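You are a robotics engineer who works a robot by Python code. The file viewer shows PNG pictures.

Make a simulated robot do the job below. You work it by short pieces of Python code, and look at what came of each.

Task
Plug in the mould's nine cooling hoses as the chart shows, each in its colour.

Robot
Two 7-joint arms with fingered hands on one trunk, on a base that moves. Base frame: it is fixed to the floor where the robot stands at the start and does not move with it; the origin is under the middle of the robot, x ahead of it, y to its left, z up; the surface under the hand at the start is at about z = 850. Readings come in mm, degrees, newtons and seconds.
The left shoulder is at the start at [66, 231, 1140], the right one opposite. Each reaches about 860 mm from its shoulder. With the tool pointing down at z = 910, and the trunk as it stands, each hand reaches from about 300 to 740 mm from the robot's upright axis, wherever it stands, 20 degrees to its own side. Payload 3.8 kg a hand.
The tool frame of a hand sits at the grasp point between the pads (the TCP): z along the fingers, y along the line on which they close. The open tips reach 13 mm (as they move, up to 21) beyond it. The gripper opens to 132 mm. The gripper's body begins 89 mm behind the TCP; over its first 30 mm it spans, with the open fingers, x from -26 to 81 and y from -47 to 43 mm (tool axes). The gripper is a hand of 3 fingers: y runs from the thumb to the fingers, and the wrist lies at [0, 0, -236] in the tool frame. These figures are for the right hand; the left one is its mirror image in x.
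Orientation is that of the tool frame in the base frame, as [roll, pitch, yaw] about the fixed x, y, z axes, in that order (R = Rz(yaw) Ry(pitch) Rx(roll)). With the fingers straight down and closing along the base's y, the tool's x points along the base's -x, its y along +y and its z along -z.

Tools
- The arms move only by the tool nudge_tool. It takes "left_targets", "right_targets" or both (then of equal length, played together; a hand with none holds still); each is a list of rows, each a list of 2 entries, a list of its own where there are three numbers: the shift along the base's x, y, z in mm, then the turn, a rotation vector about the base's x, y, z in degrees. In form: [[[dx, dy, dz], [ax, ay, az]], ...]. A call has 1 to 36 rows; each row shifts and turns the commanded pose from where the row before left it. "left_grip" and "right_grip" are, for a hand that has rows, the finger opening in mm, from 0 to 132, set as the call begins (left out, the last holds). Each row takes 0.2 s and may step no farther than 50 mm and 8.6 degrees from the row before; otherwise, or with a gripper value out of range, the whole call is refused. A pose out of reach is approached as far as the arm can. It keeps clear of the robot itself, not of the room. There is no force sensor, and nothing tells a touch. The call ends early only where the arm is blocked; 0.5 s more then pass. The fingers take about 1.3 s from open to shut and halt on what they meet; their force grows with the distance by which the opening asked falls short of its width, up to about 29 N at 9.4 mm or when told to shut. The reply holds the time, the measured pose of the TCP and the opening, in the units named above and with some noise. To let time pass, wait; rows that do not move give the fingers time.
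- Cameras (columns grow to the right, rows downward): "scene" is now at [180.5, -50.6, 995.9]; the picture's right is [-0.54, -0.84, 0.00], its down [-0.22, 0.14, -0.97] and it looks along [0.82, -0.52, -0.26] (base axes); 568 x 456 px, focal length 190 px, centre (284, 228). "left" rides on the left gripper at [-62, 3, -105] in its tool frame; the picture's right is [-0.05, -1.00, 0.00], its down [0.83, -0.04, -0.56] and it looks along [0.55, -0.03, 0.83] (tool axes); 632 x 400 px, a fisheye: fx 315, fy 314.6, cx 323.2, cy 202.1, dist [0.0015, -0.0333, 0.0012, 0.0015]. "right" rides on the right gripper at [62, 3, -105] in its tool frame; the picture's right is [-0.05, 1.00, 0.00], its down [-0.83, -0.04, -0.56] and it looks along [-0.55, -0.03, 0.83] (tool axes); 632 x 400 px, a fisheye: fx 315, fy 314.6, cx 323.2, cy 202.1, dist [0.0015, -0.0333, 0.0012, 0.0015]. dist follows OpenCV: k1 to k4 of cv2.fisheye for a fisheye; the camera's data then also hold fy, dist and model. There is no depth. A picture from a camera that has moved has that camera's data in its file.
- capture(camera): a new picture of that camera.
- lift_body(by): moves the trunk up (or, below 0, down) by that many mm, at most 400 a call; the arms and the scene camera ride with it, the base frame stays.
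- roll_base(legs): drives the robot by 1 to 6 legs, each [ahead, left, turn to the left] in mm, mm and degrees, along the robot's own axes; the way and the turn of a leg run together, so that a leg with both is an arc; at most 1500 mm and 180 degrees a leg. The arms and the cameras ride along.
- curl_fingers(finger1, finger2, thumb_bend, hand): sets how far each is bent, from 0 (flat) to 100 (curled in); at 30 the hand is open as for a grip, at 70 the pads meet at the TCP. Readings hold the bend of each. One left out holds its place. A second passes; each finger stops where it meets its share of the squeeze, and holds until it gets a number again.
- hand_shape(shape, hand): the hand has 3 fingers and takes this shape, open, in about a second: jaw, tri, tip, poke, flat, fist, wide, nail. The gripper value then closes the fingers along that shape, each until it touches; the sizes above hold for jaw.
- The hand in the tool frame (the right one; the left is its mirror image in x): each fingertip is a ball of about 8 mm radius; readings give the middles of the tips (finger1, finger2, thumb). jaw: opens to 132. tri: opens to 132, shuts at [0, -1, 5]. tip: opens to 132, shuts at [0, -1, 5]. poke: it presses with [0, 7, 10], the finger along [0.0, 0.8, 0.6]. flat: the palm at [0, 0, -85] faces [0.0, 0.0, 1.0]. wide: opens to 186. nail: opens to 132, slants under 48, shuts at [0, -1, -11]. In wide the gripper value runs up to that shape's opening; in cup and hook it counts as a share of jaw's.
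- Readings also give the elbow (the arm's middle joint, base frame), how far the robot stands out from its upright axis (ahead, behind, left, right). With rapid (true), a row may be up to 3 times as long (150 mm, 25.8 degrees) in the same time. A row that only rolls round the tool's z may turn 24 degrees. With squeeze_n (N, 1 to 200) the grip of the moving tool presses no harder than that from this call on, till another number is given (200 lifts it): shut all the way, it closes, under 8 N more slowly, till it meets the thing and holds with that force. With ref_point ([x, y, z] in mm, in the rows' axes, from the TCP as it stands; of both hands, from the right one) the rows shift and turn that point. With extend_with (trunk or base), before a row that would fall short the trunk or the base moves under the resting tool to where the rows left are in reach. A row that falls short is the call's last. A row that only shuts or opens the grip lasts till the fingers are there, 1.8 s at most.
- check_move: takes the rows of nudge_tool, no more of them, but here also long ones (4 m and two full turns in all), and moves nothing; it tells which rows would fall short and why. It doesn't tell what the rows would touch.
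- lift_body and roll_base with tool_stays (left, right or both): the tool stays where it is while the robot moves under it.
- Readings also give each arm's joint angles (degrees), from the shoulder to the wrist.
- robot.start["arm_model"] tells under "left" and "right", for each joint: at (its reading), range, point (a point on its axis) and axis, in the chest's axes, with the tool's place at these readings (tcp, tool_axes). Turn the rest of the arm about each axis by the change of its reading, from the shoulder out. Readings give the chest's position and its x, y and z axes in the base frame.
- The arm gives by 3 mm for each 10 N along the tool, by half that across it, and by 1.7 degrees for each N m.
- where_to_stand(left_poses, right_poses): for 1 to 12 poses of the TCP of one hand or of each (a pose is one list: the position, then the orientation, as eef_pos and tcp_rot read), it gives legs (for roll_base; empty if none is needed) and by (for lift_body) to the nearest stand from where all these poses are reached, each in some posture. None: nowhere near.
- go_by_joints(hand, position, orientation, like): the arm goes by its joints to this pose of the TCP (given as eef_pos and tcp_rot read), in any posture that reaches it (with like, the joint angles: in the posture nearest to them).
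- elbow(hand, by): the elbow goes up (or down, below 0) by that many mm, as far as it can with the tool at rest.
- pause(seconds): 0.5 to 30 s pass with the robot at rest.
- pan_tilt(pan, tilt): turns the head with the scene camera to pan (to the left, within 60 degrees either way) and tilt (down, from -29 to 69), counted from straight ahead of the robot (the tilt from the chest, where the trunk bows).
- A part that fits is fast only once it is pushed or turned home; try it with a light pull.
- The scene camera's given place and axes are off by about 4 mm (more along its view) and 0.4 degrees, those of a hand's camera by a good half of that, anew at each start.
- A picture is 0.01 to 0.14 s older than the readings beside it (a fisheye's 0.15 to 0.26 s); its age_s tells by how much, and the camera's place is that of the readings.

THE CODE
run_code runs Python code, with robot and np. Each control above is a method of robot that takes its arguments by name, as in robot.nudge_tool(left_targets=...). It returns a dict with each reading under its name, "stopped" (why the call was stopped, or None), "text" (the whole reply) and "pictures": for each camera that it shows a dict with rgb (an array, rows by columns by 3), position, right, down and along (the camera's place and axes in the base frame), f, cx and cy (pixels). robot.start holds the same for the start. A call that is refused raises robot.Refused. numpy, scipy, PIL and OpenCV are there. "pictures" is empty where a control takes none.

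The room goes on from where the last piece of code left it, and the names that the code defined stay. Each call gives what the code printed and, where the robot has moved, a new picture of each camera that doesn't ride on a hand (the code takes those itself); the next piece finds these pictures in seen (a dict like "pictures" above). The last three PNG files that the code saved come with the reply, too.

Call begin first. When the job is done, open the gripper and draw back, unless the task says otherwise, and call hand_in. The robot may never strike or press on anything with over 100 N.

Request:
begin()

```text
The code runs in /workdir/runs/start0.
time_s: 0.0
left_eef_pos: [298.9, -61.2, 1317.2]
left_tcp_rot: [180.0, 0.0, -180.0]
left_opening: 131.6
left_shape: jaw
left_bend: [30.0, 30.0, 30.0]
left_fingertips: [[-11.7, 73.7, 5.2], [11.3, 73.5, 5.4], [0.3, -74.6, 4.4]]
left_joint angles: [167.0, 32.7, -76.9, 64.1, -38.6, 115.2, -7.6]
left_elbow: [245.5, 197.2, 1408.4]
right_eef_pos: [291.3, -329.2, 1231.9]
right_tcp_rot: [180.0, 0.1, 180.0]
right_opening: 131.8
right_shape: jaw
right_bend: [30.0, 30.0, 30.0]
right_fingertips: [[12.2, 74.3, 5.1], [-12.4, 74.2, 6.3], [0.4, -74.5, 3.8]]
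right_joint angles: [44.3, 137.5, 14.7, 101.8, -34.2, 110.3, 122.7]
right_elbow: [55.8, -459.7, 1343.4]
trunk travel left (down, up): [-412.0, 70.0]
robot x, y, heading: [0.5, 0.7, -0.1]
stands out: [385.0, 280.0, 290.0, 542.0]
chest position: [29.1, 0.7, 1113.5]
chest axes: [[0.926, 0.0, -0.3774], [0.0, 1.0, 0.0], [0.3774, 0.0, 0.926]]
head pan, tilt: [-32.4, 15.0]
at 0 s; pictures: scene
```

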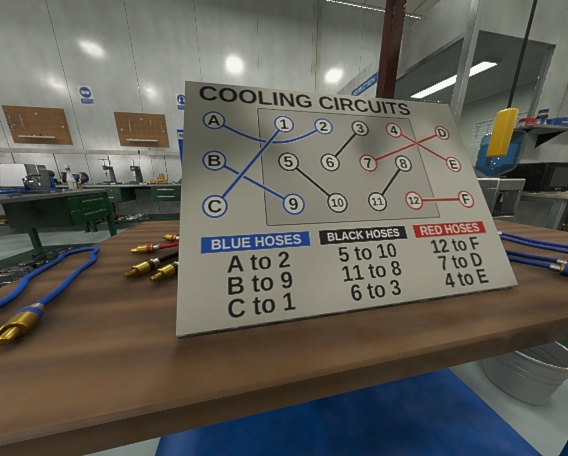

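```python
from PIL import Image
import cv2, json
def save(p,name,scale=1):
    im=Image.fromarray(p['rgb'])
    if scale!=1: im=im.resize((int(im.width*scale),int(im.height*scale)),Image.LANCZOS)
    im.save(name)
print(robot.start.keys())
print(robot.start['arm_model'])
r=robot.capture(camera='left'); L=r['pictures']['left']; save(L,'l.png',2)
r=robot.capture(camera='right'); R=r['pictures']['right']; save(R,'r.png',2)
print(r['text'])
print({k:v for k,v in R.items() if k!='rgb'})
save(robot.start['pictures']['scene'],'s.png',2.5)
```

```text
dict_keys(['stopped', 'text', 'time_s', 'left_eef_pos', 'left_tcp_rot', 'left_opening', 'left_shape', 'left_bend', 'left_fingertips', 'left_joint angles', 'left_elbow', 'right_eef_pos', 'right_tcp_rot', 'right_opening', 'right_shape', 'right_bend', 'right_fingertips', 'right_joint angles', 'right_elbow', 'trunk travel left (down, up)', 'robot x, y, heading', 'stands out', 'chest position', 'chest axes', 'head pan, tilt', 'pictures', 'arm_model'])
{'left': {'at': [166.96, 32.72, -76.93, 64.11, -38.64, 115.16, -7.55], 'range': [[-66.0, 170.0], [-23.0, 147.0], [-147.0, 147.0], [2.0, 144.0], [-164.0, 164.0], [-115.0, 115.0], [-172.0, 172.0]], 'point': [[20.0, 173.9, 0.0], [24.6, 231.0, 38.5], [45.6, 228.9, 132.9], [89.9, 194.8, 353.5], [93.0, 121.6, 421.1], [82.8, -60.0, 509.9], [103.5, -60.0, 459.0]], 'axis': [[0.0, -0.9553, -0.2955], [-0.9742, -0.0667, 0.2155], [-0.2173, 0.0216, -0.9759], [0.9626, -0.1607, -0.2179], [0.0504, 0.8972, -0.4388], [0.918, 0.1314, 0.3741], [-0.3774, 0.0002, 0.926]], 'slides': [False, False, False, False, False, False, False], 'tcp': [172.0, -60.0, 291.0], 'tool_axes': [[-0.926, 0.0, -0.3774], [0.0001, 1.0, -0.0002], [0.3774, -0.0002, -0.926]]}, 'right': {'at': [44.29, 137.49, 14.71, 101.79, -34.21, 110.26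, 122.74], 'range': [[-66.0, 170.0], [-23.0, 147.0], [-147.0, 147.0], [2.0, 144.0], [-164.0, 164.0], [-115.0, 115.0], [-172.0, 172.0]], 'point': [[20.0, -173.9, 0.0], [34.2, -241.2, 5.5], [0.2, -310.7, 63.6], [-63.4, -461.8, 221.4], [-13.2, -432.1, 302.3], [108.2, -329.4, 427.5], [129.0, -329.4, 376.6]], 'axis': [[0.0, -0.9553, 0.2955], [-0.7158, -0.2064, -0.6671], [-0.3523, -0.7181, 0.6001], [-0.765, 0.5904, 0.2575], [0.5998, 0.5073, 0.6187], [-0.5006, 0.8412, -0.2044], [0.3778, -0.0001, -0.9259]], 'slides': [False, False, False, False, False, False, False], 'tcp': [197.5, -329.4, 208.7], 'tool_axes': [[-0.9259, 0.0001, -0.3778], [0.0001, 1.0, -0.0001], [0.3778, -0.0001, -0.9259]]}}
taken
{'position': array([ 229.3, -326.9, 1336.7]), 'right': array([5.140e-02, 9.986e-01, 4.000e-04]), 'down': array([ 0.8298, -0.043 ,  0.5563]), 'along': array([ 0.5556, -0.0283, -0.831 ]), 'f': 315.0, 'cx': 323.2, 'cy': 202.1, 'fy': 314.6, 'dist': array([ 0.0015, -0.0333,  0.0012,  0.0015]), 'model': 'fisheye', 'age_s': 0.195}
at 0 s; pictures: l.png, r.png, s.png
```

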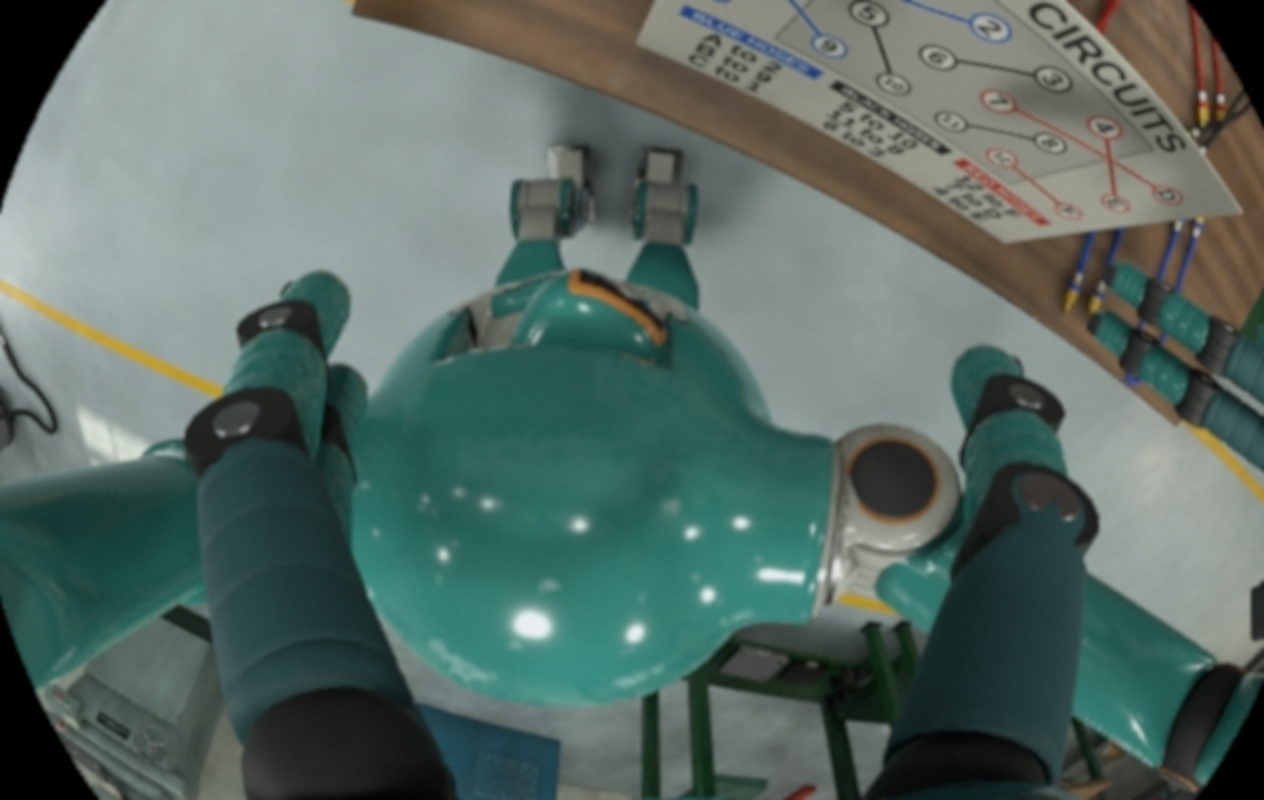

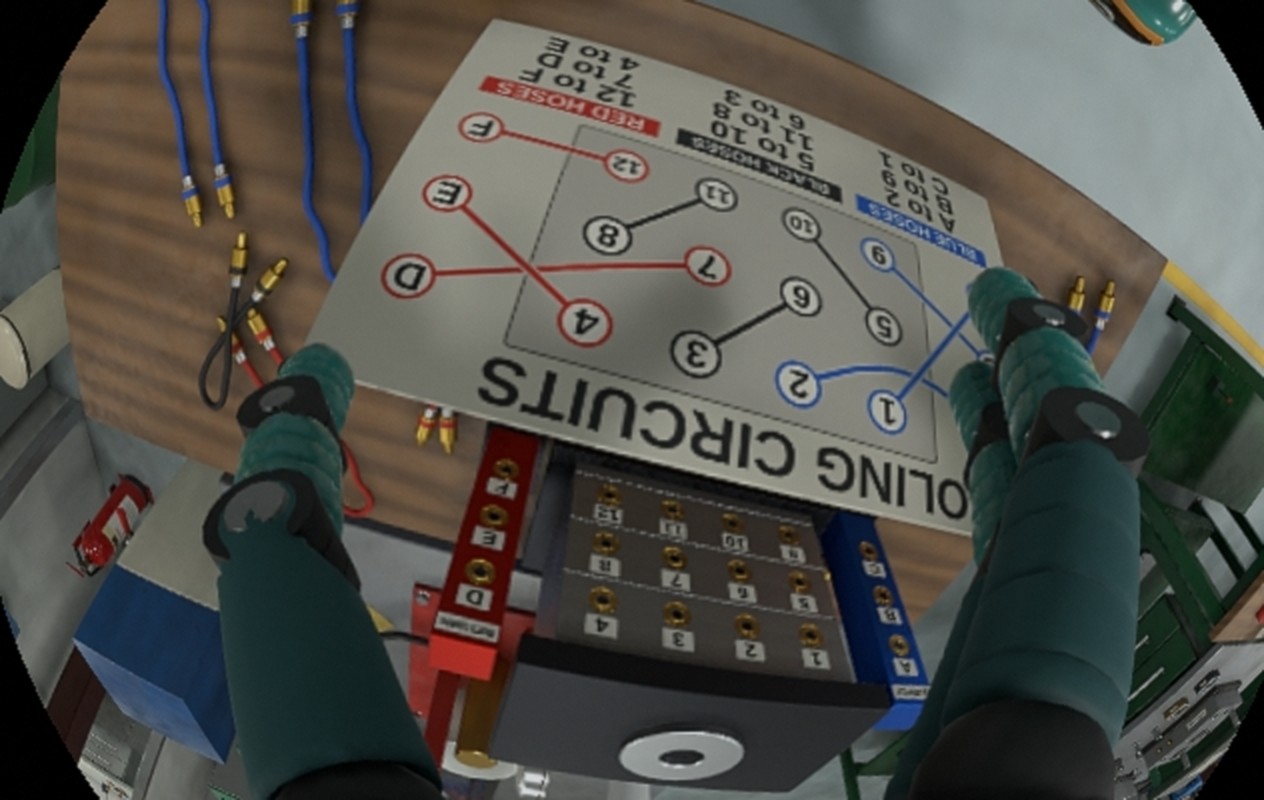

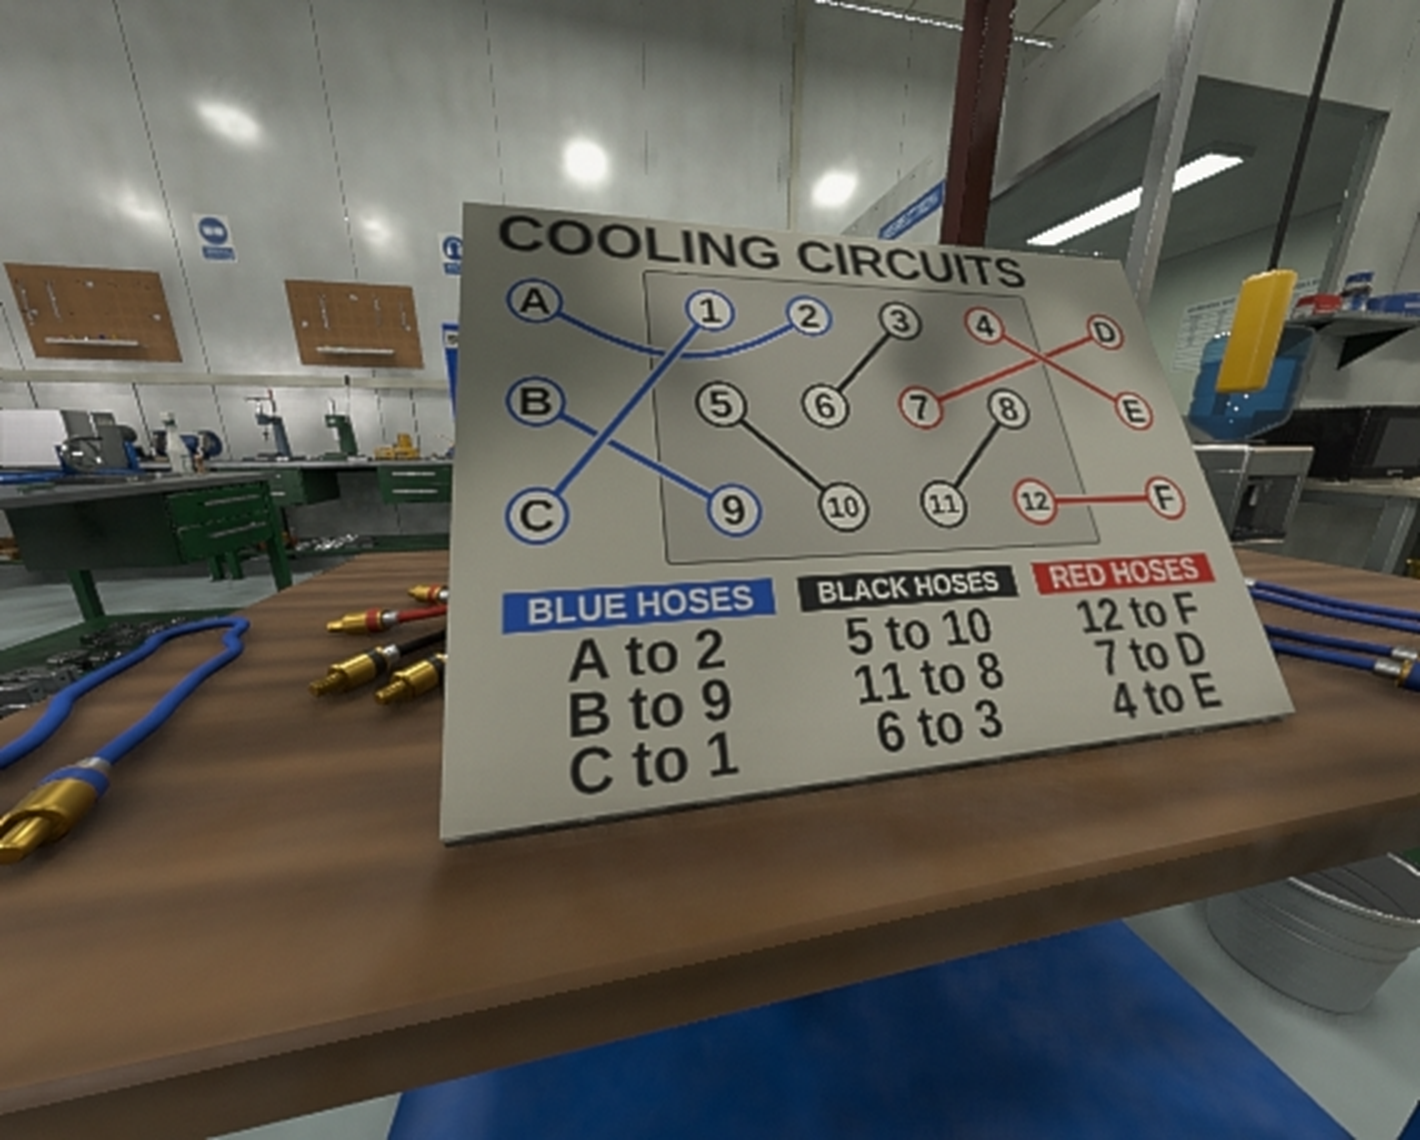

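```python
from scipy.spatial.transform import Rotation as Rot
import time, pickle
np.set_printoptions(precision=1,suppress=True,linewidth=160)
def ray(p,u,v):
    if p.get('model')=='fisheye':
        x=(u-p['cx'])/p['f']; y=(v-p['cy'])/p['fy']; td=np.hypot(x,y); k=p['dist']; t=td
        for i in range(20):
            t=td/(1+k[0]*t**2+k[1]*t**4+k[2]*t**6+k[3]*t**8)
        s=np.sin(t)/max(td,1e-9); d=np.array([x*s,y*s,np.cos(t)])
    else:
        d=np.array([(u-p['cx'])/p['f'],(v-p['cy'])/p['f'],1.]); d/=np.linalg.norm(d)
    w=d[0]*np.array(p['right'])+d[1]*np.array(p['down'])+d[2]*np.array(p['along'])
    return w/np.linalg.norm(w)
def proj(p,X):
    X=np.asarray(X,float)-np.array(p['position'])
    x=X@np.array(p['right']); y=X@np.array(p['down']); z=X@np.array(p['along'])
    if p.get('model')=='fisheye':
        r=np.hypot(x,y); t=np.arctan2(r,z); k=p['dist']
        td=t*(1+k[0]*t**2+k[1]*t**4+k[2]*t**6+k[3]*t**8); r=np.maximum(r,1e-9)
        return np.stack([p['cx']+p['f']*td*x/r,p['cy']+p['fy']*td*y/r],-1)
    return np.stack([p['cx']+p['f']*x/z,p['cy']+p['f']*y/z],-1)
def onz(p,u,v,z):
    d=ray(p,u,v); o=np.array(p['position']); return o+d*(z-o[2])/d[2]
def tri(obs):
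    A=np.zeros((3,3)); b=np.zeros(3)
    for p,u,v in obs:
        d=ray(p,u,v); M=np.eye(3)-np.outer(d,d); A+=M; b+=M@np.array(p['position'])
    X=np.linalg.solve(A,b)
    return X,[float(np.round(np.linalg.norm(proj(p,X)-[u,v]),1)) for p,u,v in obs]
def cap(c):
    return robot.capture(camera=c)['pictures'][c]
def ortho(p,z,x0,x1,y0,y1,res=1.0):
    xs=np.arange(x1,x0,-res); ys=np.arange(y1,y0,-res)
    X,Y=np.meshgrid(xs,ys,indexing='ij'); P=np.stack([X,Y,np.full_like(X,z)],-1)
    uv=proj(p,P).astype(np.float32)
    return cv2.remap(p['rgb'],uv[...,0],uv[...,1],cv2.INTER_CUBIC)
S0=robot.start['pictures']['scene']; R0=R; L0=L
ims=[]
SS=[]
for pan,tilt in [(20,15),(-60,15)]:
    r=robot.pan_tilt(pan=pan,tilt=tilt); p=cap('scene'); SS.append(p); ims.append(p['rgb'])
Image.fromarray(np.hstack(ims)).resize((1704,684),Image.LANCZOS).save('s.png')
# chart corners
for a,b in [((443,841),(994,200)),((1293,713),(495,20)),((1120,260),(305,372))]:
    print(tri([(S0,a[0]/2.5,a[1]/2.5),(R0,b[0]/2,b[1]/2)]))
```

```text
(array([352.1, -41.3, 859.5]), [4.8, 2.5])
(array([ 205.6, -436.8,  855.2]), [1.2, 0.6])
(array([ 346.8, -487.3, 1117.9]), [2.4, 3.7])
at 3 s; pictures: scene, s.png
```

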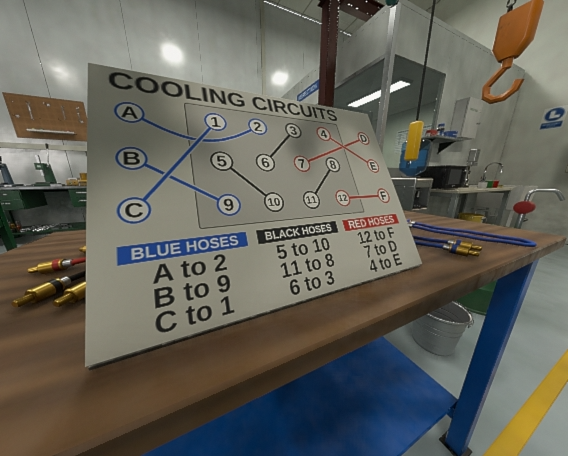

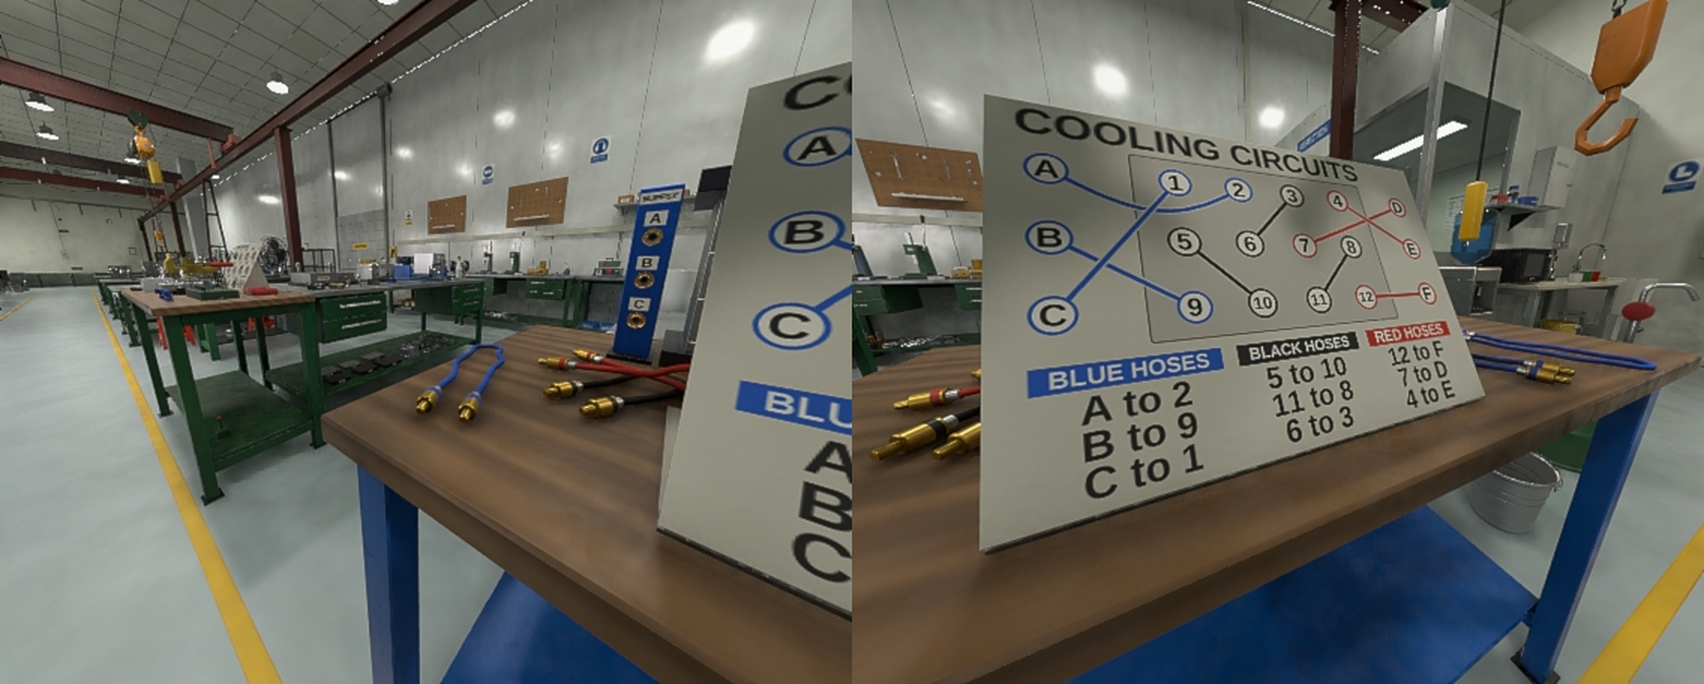

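```python
def Rm(rpy): return Rot.from_euler('xyz',rpy,degrees=True).as_matrix()
def st():
    return robot.pause(seconds=0.5)
last=robot.capture(camera='scene')
print(last.keys())
Image.fromarray(ortho(R0,850,0,1100,-1100,500,1.25)).save('o.png')
r=robot.check_move(right_targets=[[[100,0,120],[0,0,0]],[[150,0,0],[0,0,0]],[[100,0,0],[0,0,0]]])
print(r['text'])
```

```text
dict_keys(['stopped', 'text', 'taken', 'pictures'])
right hand would fall short: row 1, 2, 3 (row 1: joint 2, 6 at its end (1 is at the shoulder); short by 80.0 mm and 0.0 degrees; no clear posture reaches the last pose from here; with extend_with the robot looks for a place from which the rows are in reach)
right fingertips at the last pose, as now bent (base frame): [[629.0, -255.0, 1347.0], [653.0, -255.0, 1347.0], [641.0, -404.0, 1348.0]]
at 3 s; pictures: scene, o.png
```

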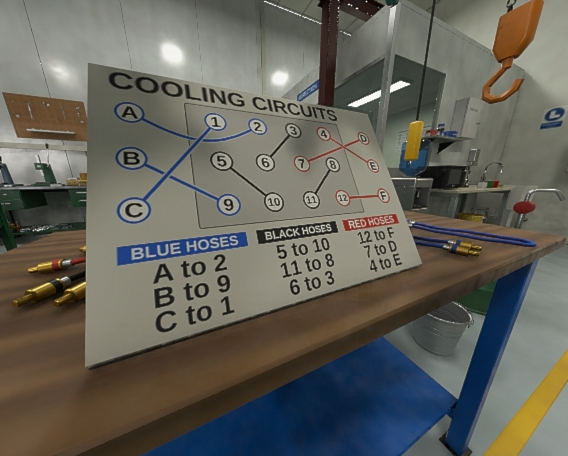

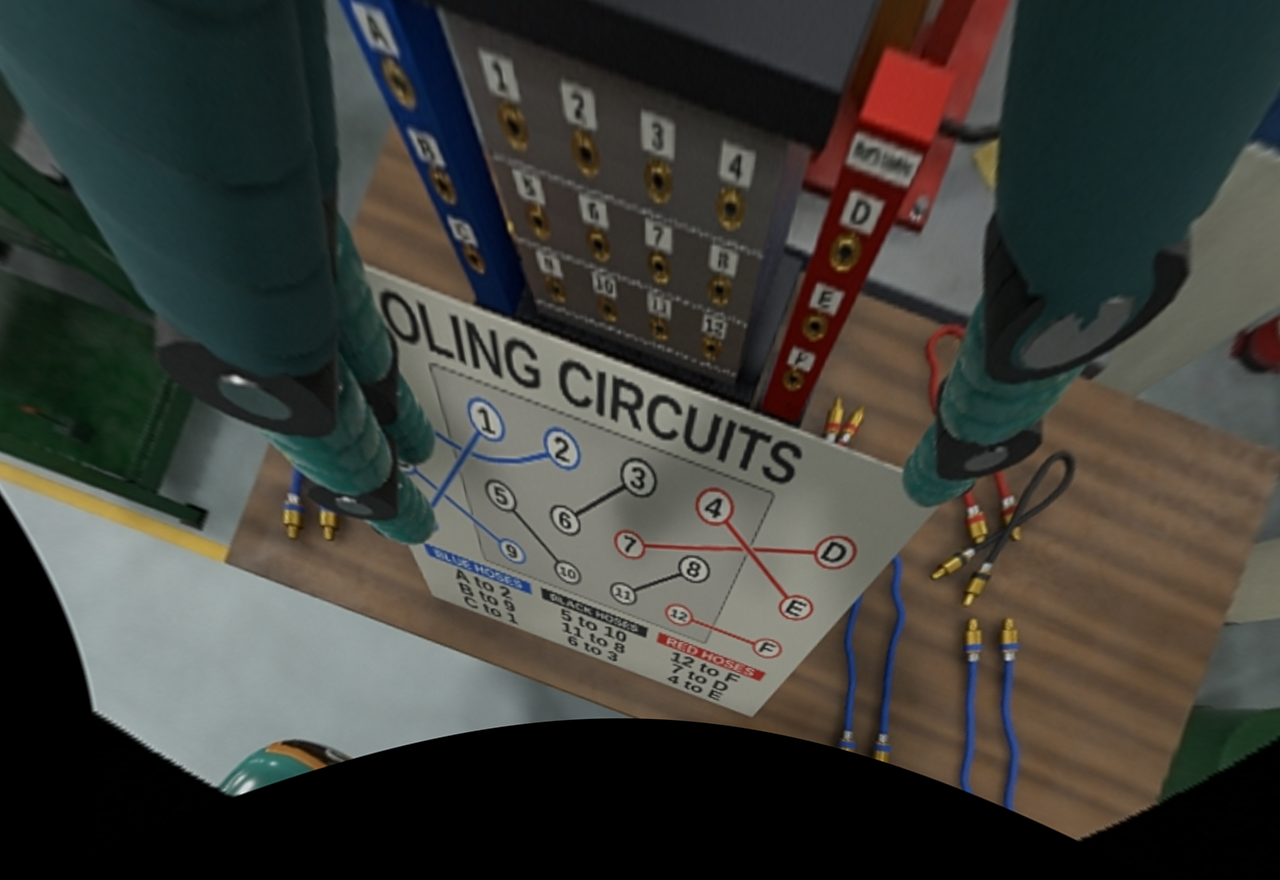

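```python
AM=robot.start['arm_model']
def fk_chest(hand,q):
    m=AM[hand]; Rr=np.eye(3); t=np.zeros(3); pts=[]; axs=[]
    for i in range(7):
        a=np.array(m['axis'][i]); a=a/np.linalg.norm(a); p=np.array(m['point'][i])
        pts.append(Rr@p+t); axs.append(Rr@a)
        Ri=Rot.from_rotvec(a*np.radians(q[i]-m['at'][i])).as_matrix()
        t=Rr@(p-Ri@p)+t; Rr=Rr@Ri
    T=Rr@np.array(m['tool_axes']).T
    return Rr@np.array(m['tcp'])+t,T,np.array(pts),np.array(axs)
def fk(hand,q,s):
    C=np.array(s['chest axes']).T; c=np.array(s['chest position'])
    p,T,pts,axs=fk_chest(hand,q)
    return C@p+c,C@T,pts@C.T+c,axs@C.T
def show(s):
    for k in ['stopped','time_s','left_eef_pos','left_tcp_rot','left_opening','left_joint angles','left_elbow','right_eef_pos','right_tcp_rot','right_opening','right_joint angles','right_elbow','trunk travel left (down, up)','robot x, y, heading','chest position','chest axes']:
        print(k,s.get(k),end='; ')
    print()
s=robot.lift_body(by=70); show(s); print(s['text'])
for h in ['left','right']:
    p,T,pts,axs=fk(h,s[h+'_joint angles'],s); print(p,Rot.from_matrix(T).as_euler('xyz',degrees=True)); print(pts)
R1=cap('right'); save(R1,'r.png',2)
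```

```text
stopped None; time_s 4.8; left_eef_pos [301.0, -60.6, 1385.3]; left_tcp_rot [179.9, -0.5, -179.9]; left_opening 131.6; left_joint angles [150.5, 28.4, -80.2, 55.8, -39.9, 115.1, -17.9]; left_elbow [203.6, 178.1, 1474.8]; right_eef_pos [293.0, -329.6, 1300.6]; right_tcp_rot [179.9, -0.2, 180.0]; right_opening 131.8; right_joint angles [13.9, 146.9, 15.3, 94.5, -30.1, 100.8, 109.6]; right_elbow [18.7, -409.5, 1456.5]; trunk travel left (down, up) [-482.0, 0.0]; robot x, y, heading [0.5, 0.7, -0.1]; chest position [-16.1, -0.3, 1183.9]; chest axes [[0.9924, 0.0, -0.1227], [-0.0001, 1.0, -0.0001], [0.1227, 0.0001, 0.9924]]; 
time_s: 4.8
left_eef_pos: [301.0, -60.6, 1385.3]
left_tcp_rot: [179.9, -0.5, -179.9]
left_opening: 131.6
left_shape: jaw
left_bend: [30.0, 30.0, 30.0]
left_fingertips: [[-11.7, 73.7, 5.2], [11.3, 73.5, 5.4], [0.3, -74.6, 4.4]]
left_joint angles: [150.5, 28.4, -80.2, 55.8, -39.9, 115.1, -17.9]
left_elbow: [203.6, 178.1, 1474.8]
right_eef_pos: [293.0, -329.6, 1300.6]
right_tcp_rot: [179.9, -0.2, 180.0]
right_opening: 131.8
right_shape: jaw
right_bend: [30.0, 30.0, 30.0]
right_fingertips: [[12.2, 74.3, 5.1], [-12.4, 74.2, 6.3], [0.4, -74.5, 3.8]]
right_joint angles: [13.9, 146.9, 15.3, 94.5, -30.1, 100.8, 109.6]
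right_elbow: [18.7, -409.5, 1456.5]
trunk travel left (down, up): [-482.0, 0.0]
robot x, y, heading: [0.5, 0.7, -0.1]
stands out: [390.0, 280.0, 297.0, 487.0]
chest position: [-16.1, -0.3, 1183.9]
chest axes: [[0.9924, 0.0, -0.1227], [-0.0001, 1.0, -0.0001], [0.1227, 0.0001, 0.9924]]
head pan, tilt: [-45.8, 15.1]
[ 302.1  -61.2 1384.9] [180.   -0.6 179.9]
[[   3.7  173.6 1181.4]
 [  18.2  231.3 1216.4]
 [  74.9  224.9 1294.5]
 [ 205.5  180.3 1475.4]
 [ 247.6  113.3 1536. ]
 [ 304.4  -61.3 1621.2]
 [ 303.8  -61.3 1566.3]]
[ 294.3 -329.5 1300.2] [ 180.    -0.3 -179.9]
[[   3.8 -174.2 1181.5]
 [   8.6 -243.  1181.4]
 [   3.7 -296.4 1262. ]
 [  19.4 -412.3 1457.1]
 [ 108.2 -396.5 1499.6]
 [ 295.6 -329.7 1536.5]
 [ 295.3 -329.6 1481.5]]
at 5 s; pictures: scene, r.png
```

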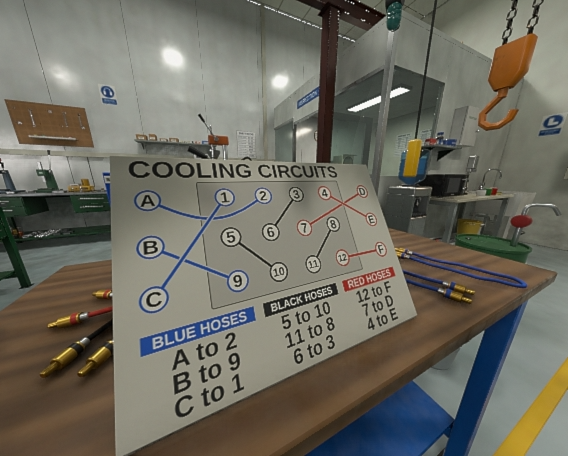

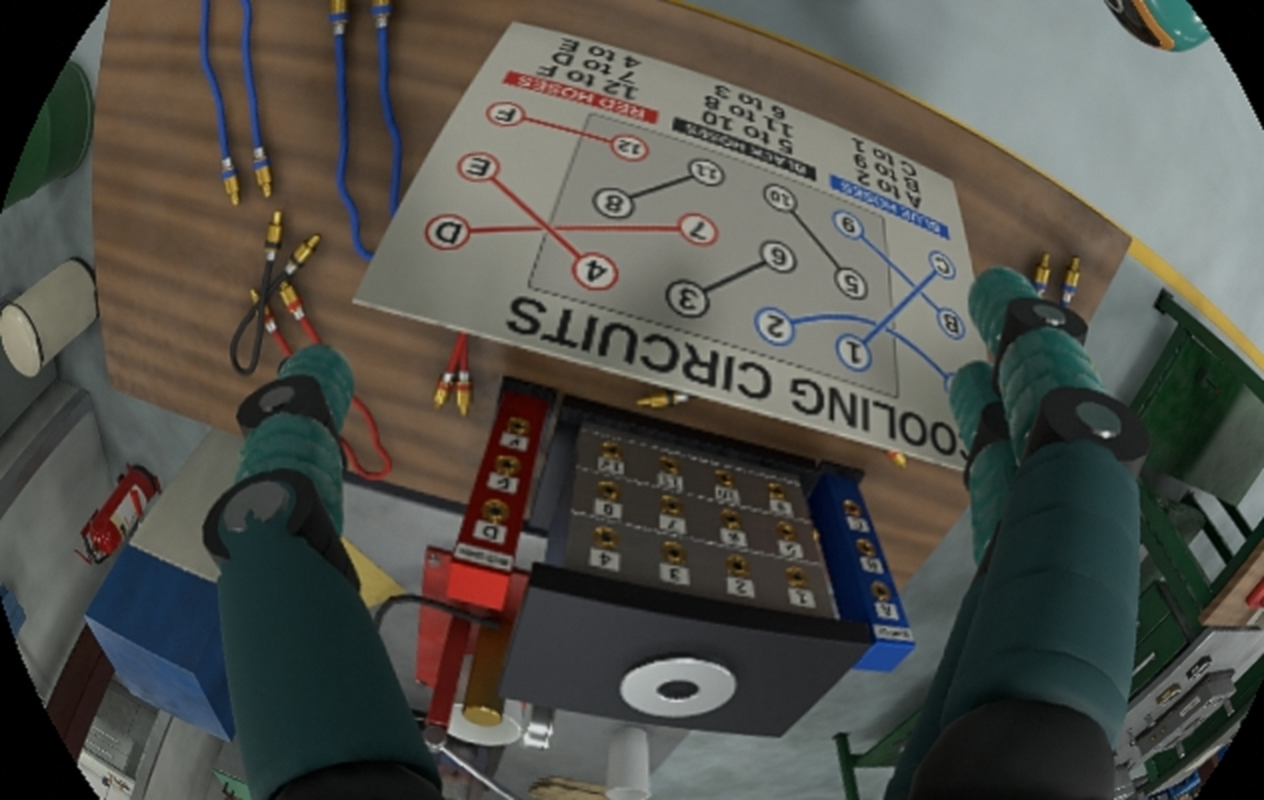

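```python
for nm,a,b in [('4',(603,598),(605,535)),('1',(810,634),(796,576)),('12',(608,494),(611,450)),('D',(479,571),(495,510)),('A',(899,646),(880,591)),('topR',(523,635),(533,562)),('redtop',(433,668),(447,598))]:
    print(nm,tri([(R0,a[0]/2,a[1]/2),(R1,b[0]/2,b[1]/2)]))
rr=[[[40,-10,4],[0,0,0]]]*5
ll=[[[50,16,-4],[0,0,0]]]*5
print(robot.check_move(right_targets=rr,left_targets=ll)['text'])
```

```text
4 (array([ 606.7, -380.4, 1034.4]), [0.7, 0.7])
1 (array([ 670.7, -213.1, 1034.9]), [0.7, 0.6])
12 (array([ 623.7, -383.7,  895.8]), [0.3, 0.2])
D (array([ 580.4, -471.8, 1029.3]), [0.1, 0.1])
A (array([ 693. , -129.2, 1044.2]), [0.8, 0.7])
topR (array([ 580.3, -430. , 1088.3]), [0.6, 0.6])
redtop (array([ 614.8, -505.9, 1097.8]), [1.0, 0.9])
left hand would fall short: row 3, 4, 5 (row 3: joint 3, 6 at its end (1 is at the shoulder); short by 34.0 mm and 0.0 degrees; no clear posture reaches the last pose from here; it does with the base 200.0 mm ahead and 0.0 to the left; with extend_with the robot looks for a place from which the rows are in reach)
right hand would fall short: row 4, 5 (row 4: joint 2, 6 at its end (1 is at the shoulder); short by 33.0 mm and 0.0 degrees; another posture of the arm reaches the last pose; with extend_with the robot looks for a place from which the rows are in reach)
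left fingertips at the last pose, as now bent (base frame): [[560.0, 94.0, 1363.0], [536.0, 94.0, 1363.0], [548.0, -55.0, 1364.0]]
right fingertips at the last pose, as now bent (base frame): [[479.0, -305.0, 1317.0], [503.0, -305.0, 1317.0], [491.0, -454.0, 1318.0]]
at 5 s; pictures: scene
```

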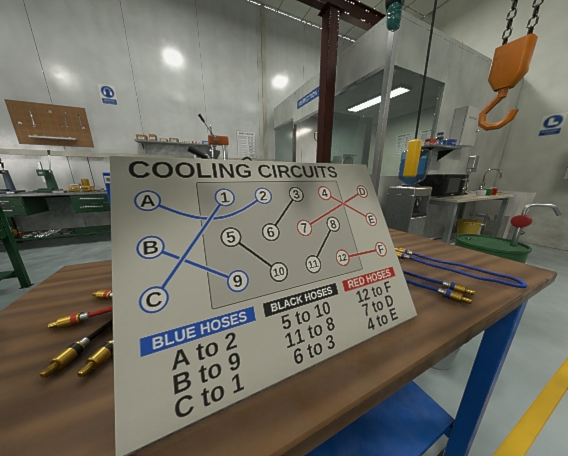

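```python
S={'s':s}
def upd(r):
    if 'left_eef_pos' in r: S['s']=r
    return r
def pose(h,s=None):
    s=s or S['s']; return np.array(s[h+'_eef_pos'],float),Rm(s[h+'_tcp_rot'])
def rows_to(p0,R0_,p1,R1_,step=40,astep=7,n=None):
    dp=np.array(p1,float)-p0; rv=Rot.from_matrix(R1_@R0_.T).as_rotvec(degrees=True)
    if n is None: n=int(max(1,np.ceil(np.linalg.norm(dp)/step),np.ceil(np.linalg.norm(rv)/astep)))
    return [[list(map(float,dp/n)),list(map(float,rv/n))] for i in range(n)]
def rv(v): return Rot.from_rotvec(v,degrees=True).as_matrix()
def move(h,p=None,R=None,step=40,astep=7,check=True,**kw):
    p0,R0_=pose(h)
    if p is None: p=p0
    if R is None: R=R0_
    rows=rows_to(p0,R0_,p,R,step,astep)
    if check:
        t=robot.check_move(**{h+'_targets':rows[:36] if len(rows)<=36 else rows_to(p0,R0_,p,R,n=36)})['text']
        if 'short' in t.split('\n')[0] and 'would fall short' in t:
            print('NOT MOVED',t); return None
    for i in range(0,len(rows),36):
        r=upd(robot.nudge_tool(**{h+'_targets':rows[i:i+36]},**kw))
        if r['stopped']: print('STOPPED',r['stopped']); break
    p1,R1_=pose(h)
    print(h,'at',p1,'err',p1-p,'ang',np.round(np.linalg.norm(Rot.from_matrix(R1_@R.T).as_rotvec(degrees=True)),1),'q',r[h+'_joint angles'],'open',r[h+'_opening'])
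    return r
pl,Rl=pose('left')
Rt=rv([0,0,-20])@rv([0,-35,0])@Rm([180,0,180])
r=move('left',[560,-130,1260],Rt)
if r: 
    L1=cap('left'); save(L1,'l.png',2); print(L1['position'],L1['along'])
```

```text
left at [ 557.2 -128.6 1264.9] err [-2.8  1.4  4.9] ang 0.4 q [134.6, 23.3, -89.0, 58.5, -75.5, 71.7, -44.4] open 131.6
[ 548.9 -121.5 1385.8] [ 0. -0. -1.]
at 7 s; pictures: scene, l.png
```

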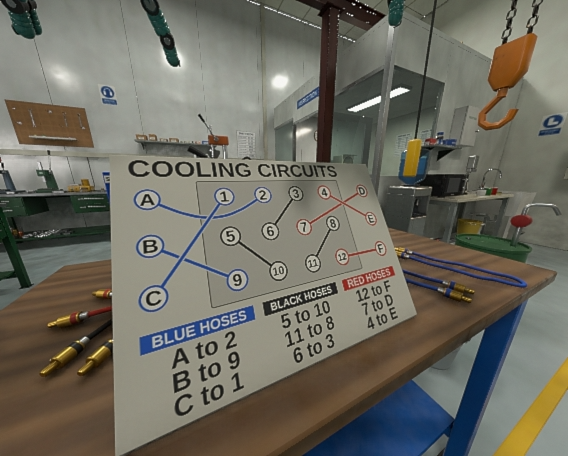

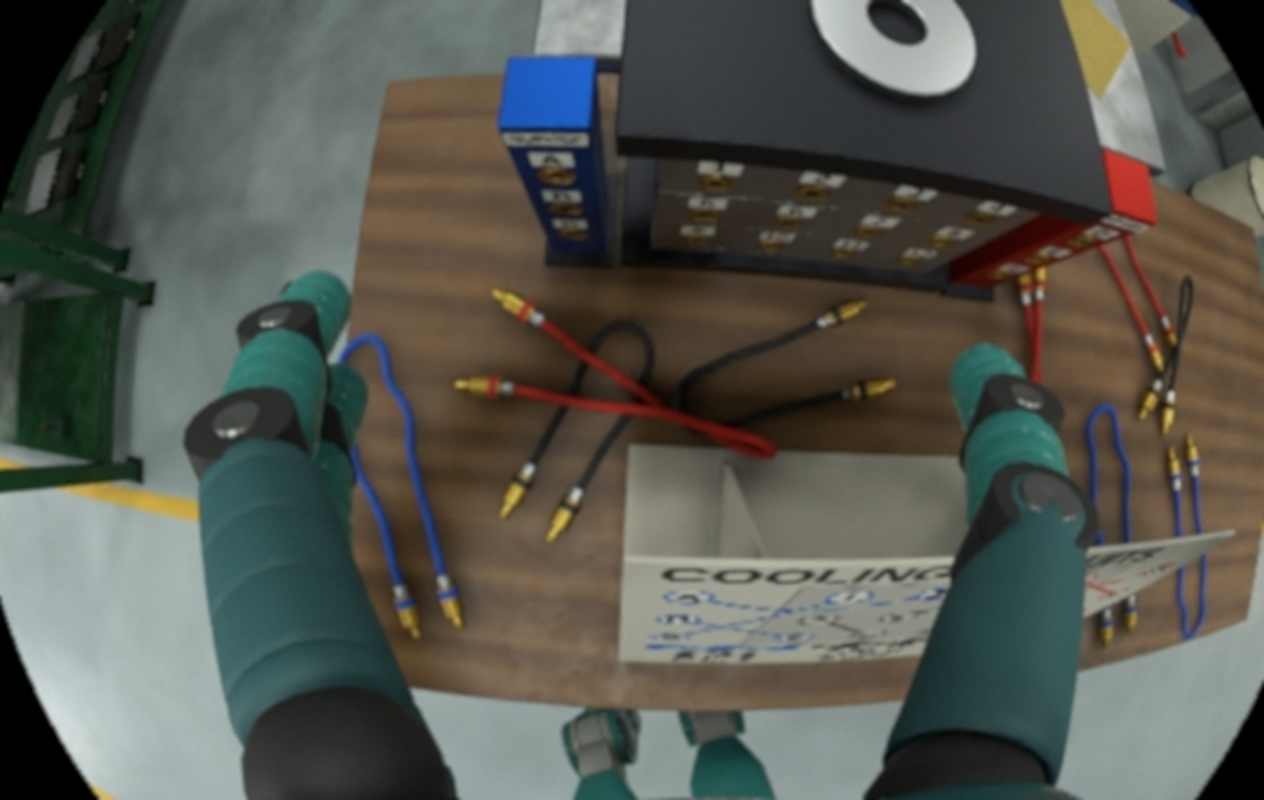

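```python
from scipy.optimize import least_squares
def ik(hand,p,R,q0,s=None,w=0.02,margin=3):
    s=s or S['s']; rg=np.array(AM[hand]['range']); lo=rg[:,0]+margin; hi=rg[:,1]-margin
    q0=np.array(q0,float); qs=np.clip(q0,lo+1e-3,hi-1e-3)
    def f(q):
        P,T,_,_=fk(hand,q,s)
        return np.r_[P-p,Rot.from_matrix(T@R.T).as_rotvec(degrees=True)*4,w*(q-q0)]
    o=least_squares(f,qs,bounds=(lo,hi),max_nfev=60)
    return o.x,np.linalg.norm(o.fun[:3]),np.linalg.norm(o.fun[3:6])/4
pr,Rr=pose('right')
Rt=rv([0,0,-20])@rv([0,-35,0])@Rm([180,0,0])
rng=np.random.default_rng(0)
t0=time.time()
for i in range(6):
    rg=np.array(AM['right']['range']); q0=rng.uniform(rg[:,0],rg[:,1]) if i else S['s']['right_joint angles']
    q,e,a=ik('right',np.array([400,-600,1230.]),Rt,q0); print(q,round(e,1),round(a,1),fk('right',q,S['s'])[2][3])
print(time.time()-t0)
```

```text
[  1.4  98.2  42.9  90.9 -95.1  94.6 -67.4] 0.0 0.0 [  34.5 -559.3 1242.7]
[ 97.1 119.  -68.4  95.7  97.3 -79.3 111.9] 0.0 0.0 [  -1.1 -541.6 1303.7]
[  31.5   84.4   31.2   92.6 -111.3  112.   -71.4] 0.0 0.0 [  94.7 -556.  1183.1]
[ -63.    98.3   73.7  128.2   38.9  -67.4 -169. ] 92.6 41.9 [ -18.9 -553.6 1272.7]
[-33.5 102.6  69.7  89.5  90.6 -86.6 112.8] 0.0 0.0 [  13.7 -552.6 1274. ]
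[  28.7   86.4   31.4   92.4 -108.8  109.6  -70.5] 0.0 0.0 [  85.3 -558.1 1190.5]
1.5901360511779785
at 7 s; pictures: none, as the robot has not moved
```

```python
def eul(R): return list(map(float,Rot.from_matrix(R).as_euler('xyz',degrees=True)))
def gbj(h,p,R,like=None):
    kw={} if like is None else {'like':list(map(float,like))}
    r=upd(robot.go_by_joints(hand=h,position=list(map(float,p)),orientation=eul(R),**kw))
    p1,R1_=pose(h)
    print(h,'stopped',r['stopped'],'at',p1,'err',p1-p,'ang',np.round(np.linalg.norm(Rot.from_matrix(R1_@R.T).as_rotvec(degrees=True)),1),'q',r[h+'_joint angles'],'elbow',r[h+'_elbow'])
    return r
r=gbj('right',np.array([400,-600,1260.]),Rt,[1.4,98.2,42.9,90.9,-95.1,94.6,-67.4])
R2=cap('right'); save(R2,'r.png',2)
```

```text
right stopped None at [ 398.8 -600.  1260.2] err [-1.2  0.   0.2] ang 0.2 q [-3.6, 103.8, 46.6, 85.8, -90.8, 93.5, -68.7] elbow [33.3, -552.9, 1274.6]
at 11 s; pictures: scene, r.png
```

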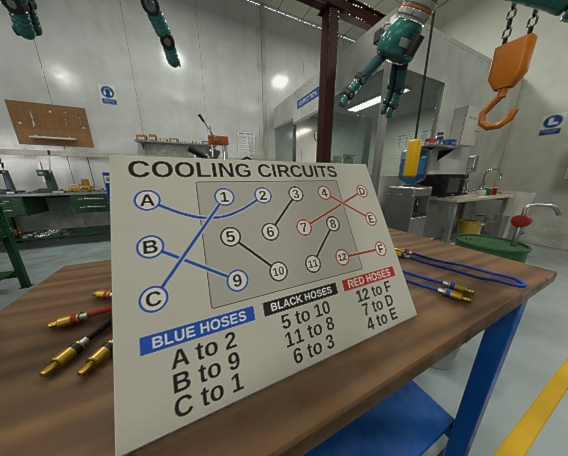

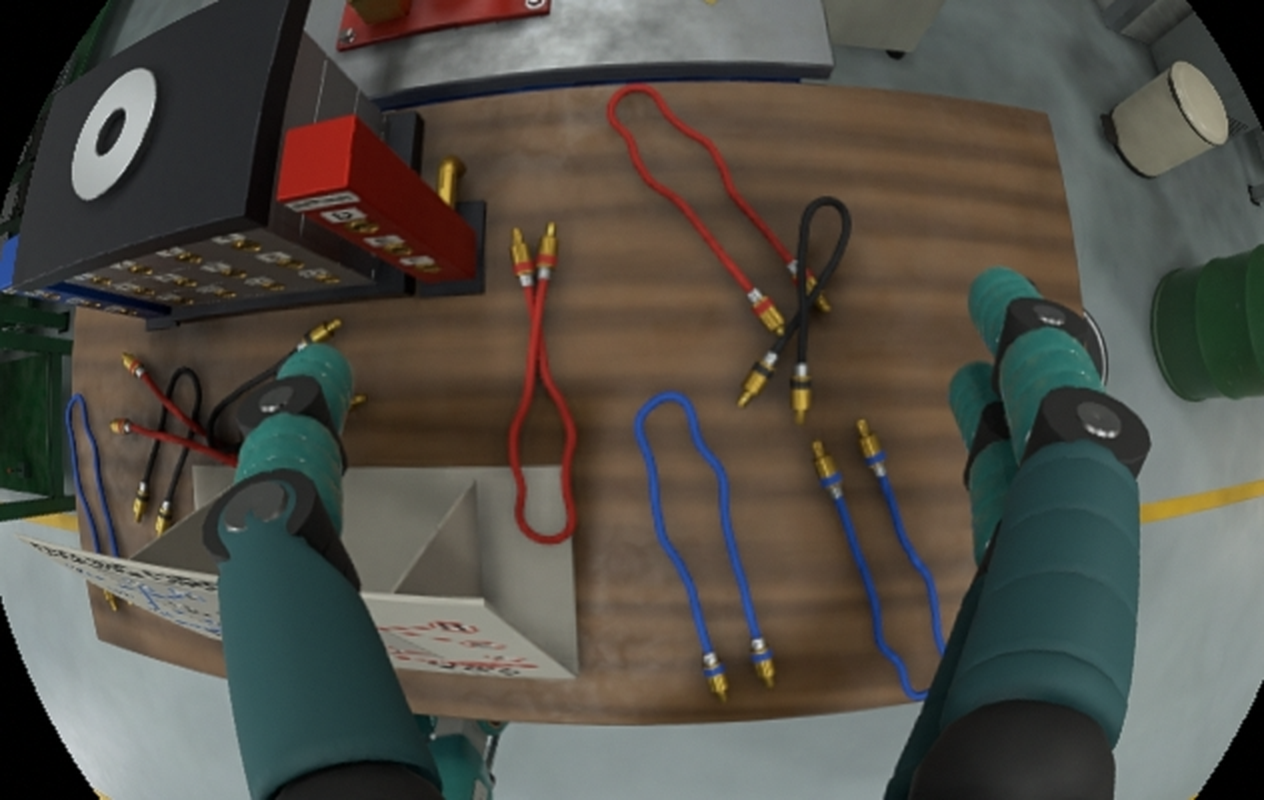

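```python
from PIL import ImageDraw
YAW=-20.0
def setyaw(y):
    global YAW,TR
    YAW=y; TR=rv([0,0,YAW])
setyaw(-20)
def T2B(p): return np.asarray(p,float)@TR.T
def B2T(p): return np.asarray(p,float)@TR
def tmap(p,z,d0,d1,l0,l1,res=1.0,grid=50):
    ds=np.arange(d1,d0,-res); ls=np.arange(l1,l0,-res)
    D,Lg=np.meshgrid(ds,ls,indexing='ij'); P=T2B(np.stack([D,Lg,np.full_like(D,z)],-1))
    uv=proj(p,P).astype(np.float32)
    im=Image.fromarray(cv2.remap(p['rgb'],uv[...,0],uv[...,1],cv2.INTER_CUBIC)); dr=ImageDraw.Draw(im,'RGBA')
    if grid:
        for d in np.arange(np.ceil(d0/grid)*grid,d1,grid):
            y=(d1-d)/res; dr.line([(0,y),(im.width,y)],fill=(255,255,255,50)); dr.text((2,y),str(int(d)),fill=(255,255,0,255))
        for l in np.arange(np.ceil(l0/grid)*grid,l1,grid):
            x=(l1-l)/res; dr.line([(x,0),(x,im.height)],fill=(255,255,255,50)); dr.text((x+2,2),str(int(l)),fill=(255,255,0,255))
    return im
tmap(R2,856,250,1000,-950,-100,0.7).save('r.png')
tmap(L1,856,250,1000,-400,450,0.7).save('l.png')
```

```text
at 11 s; pictures: r.png, l.png
```

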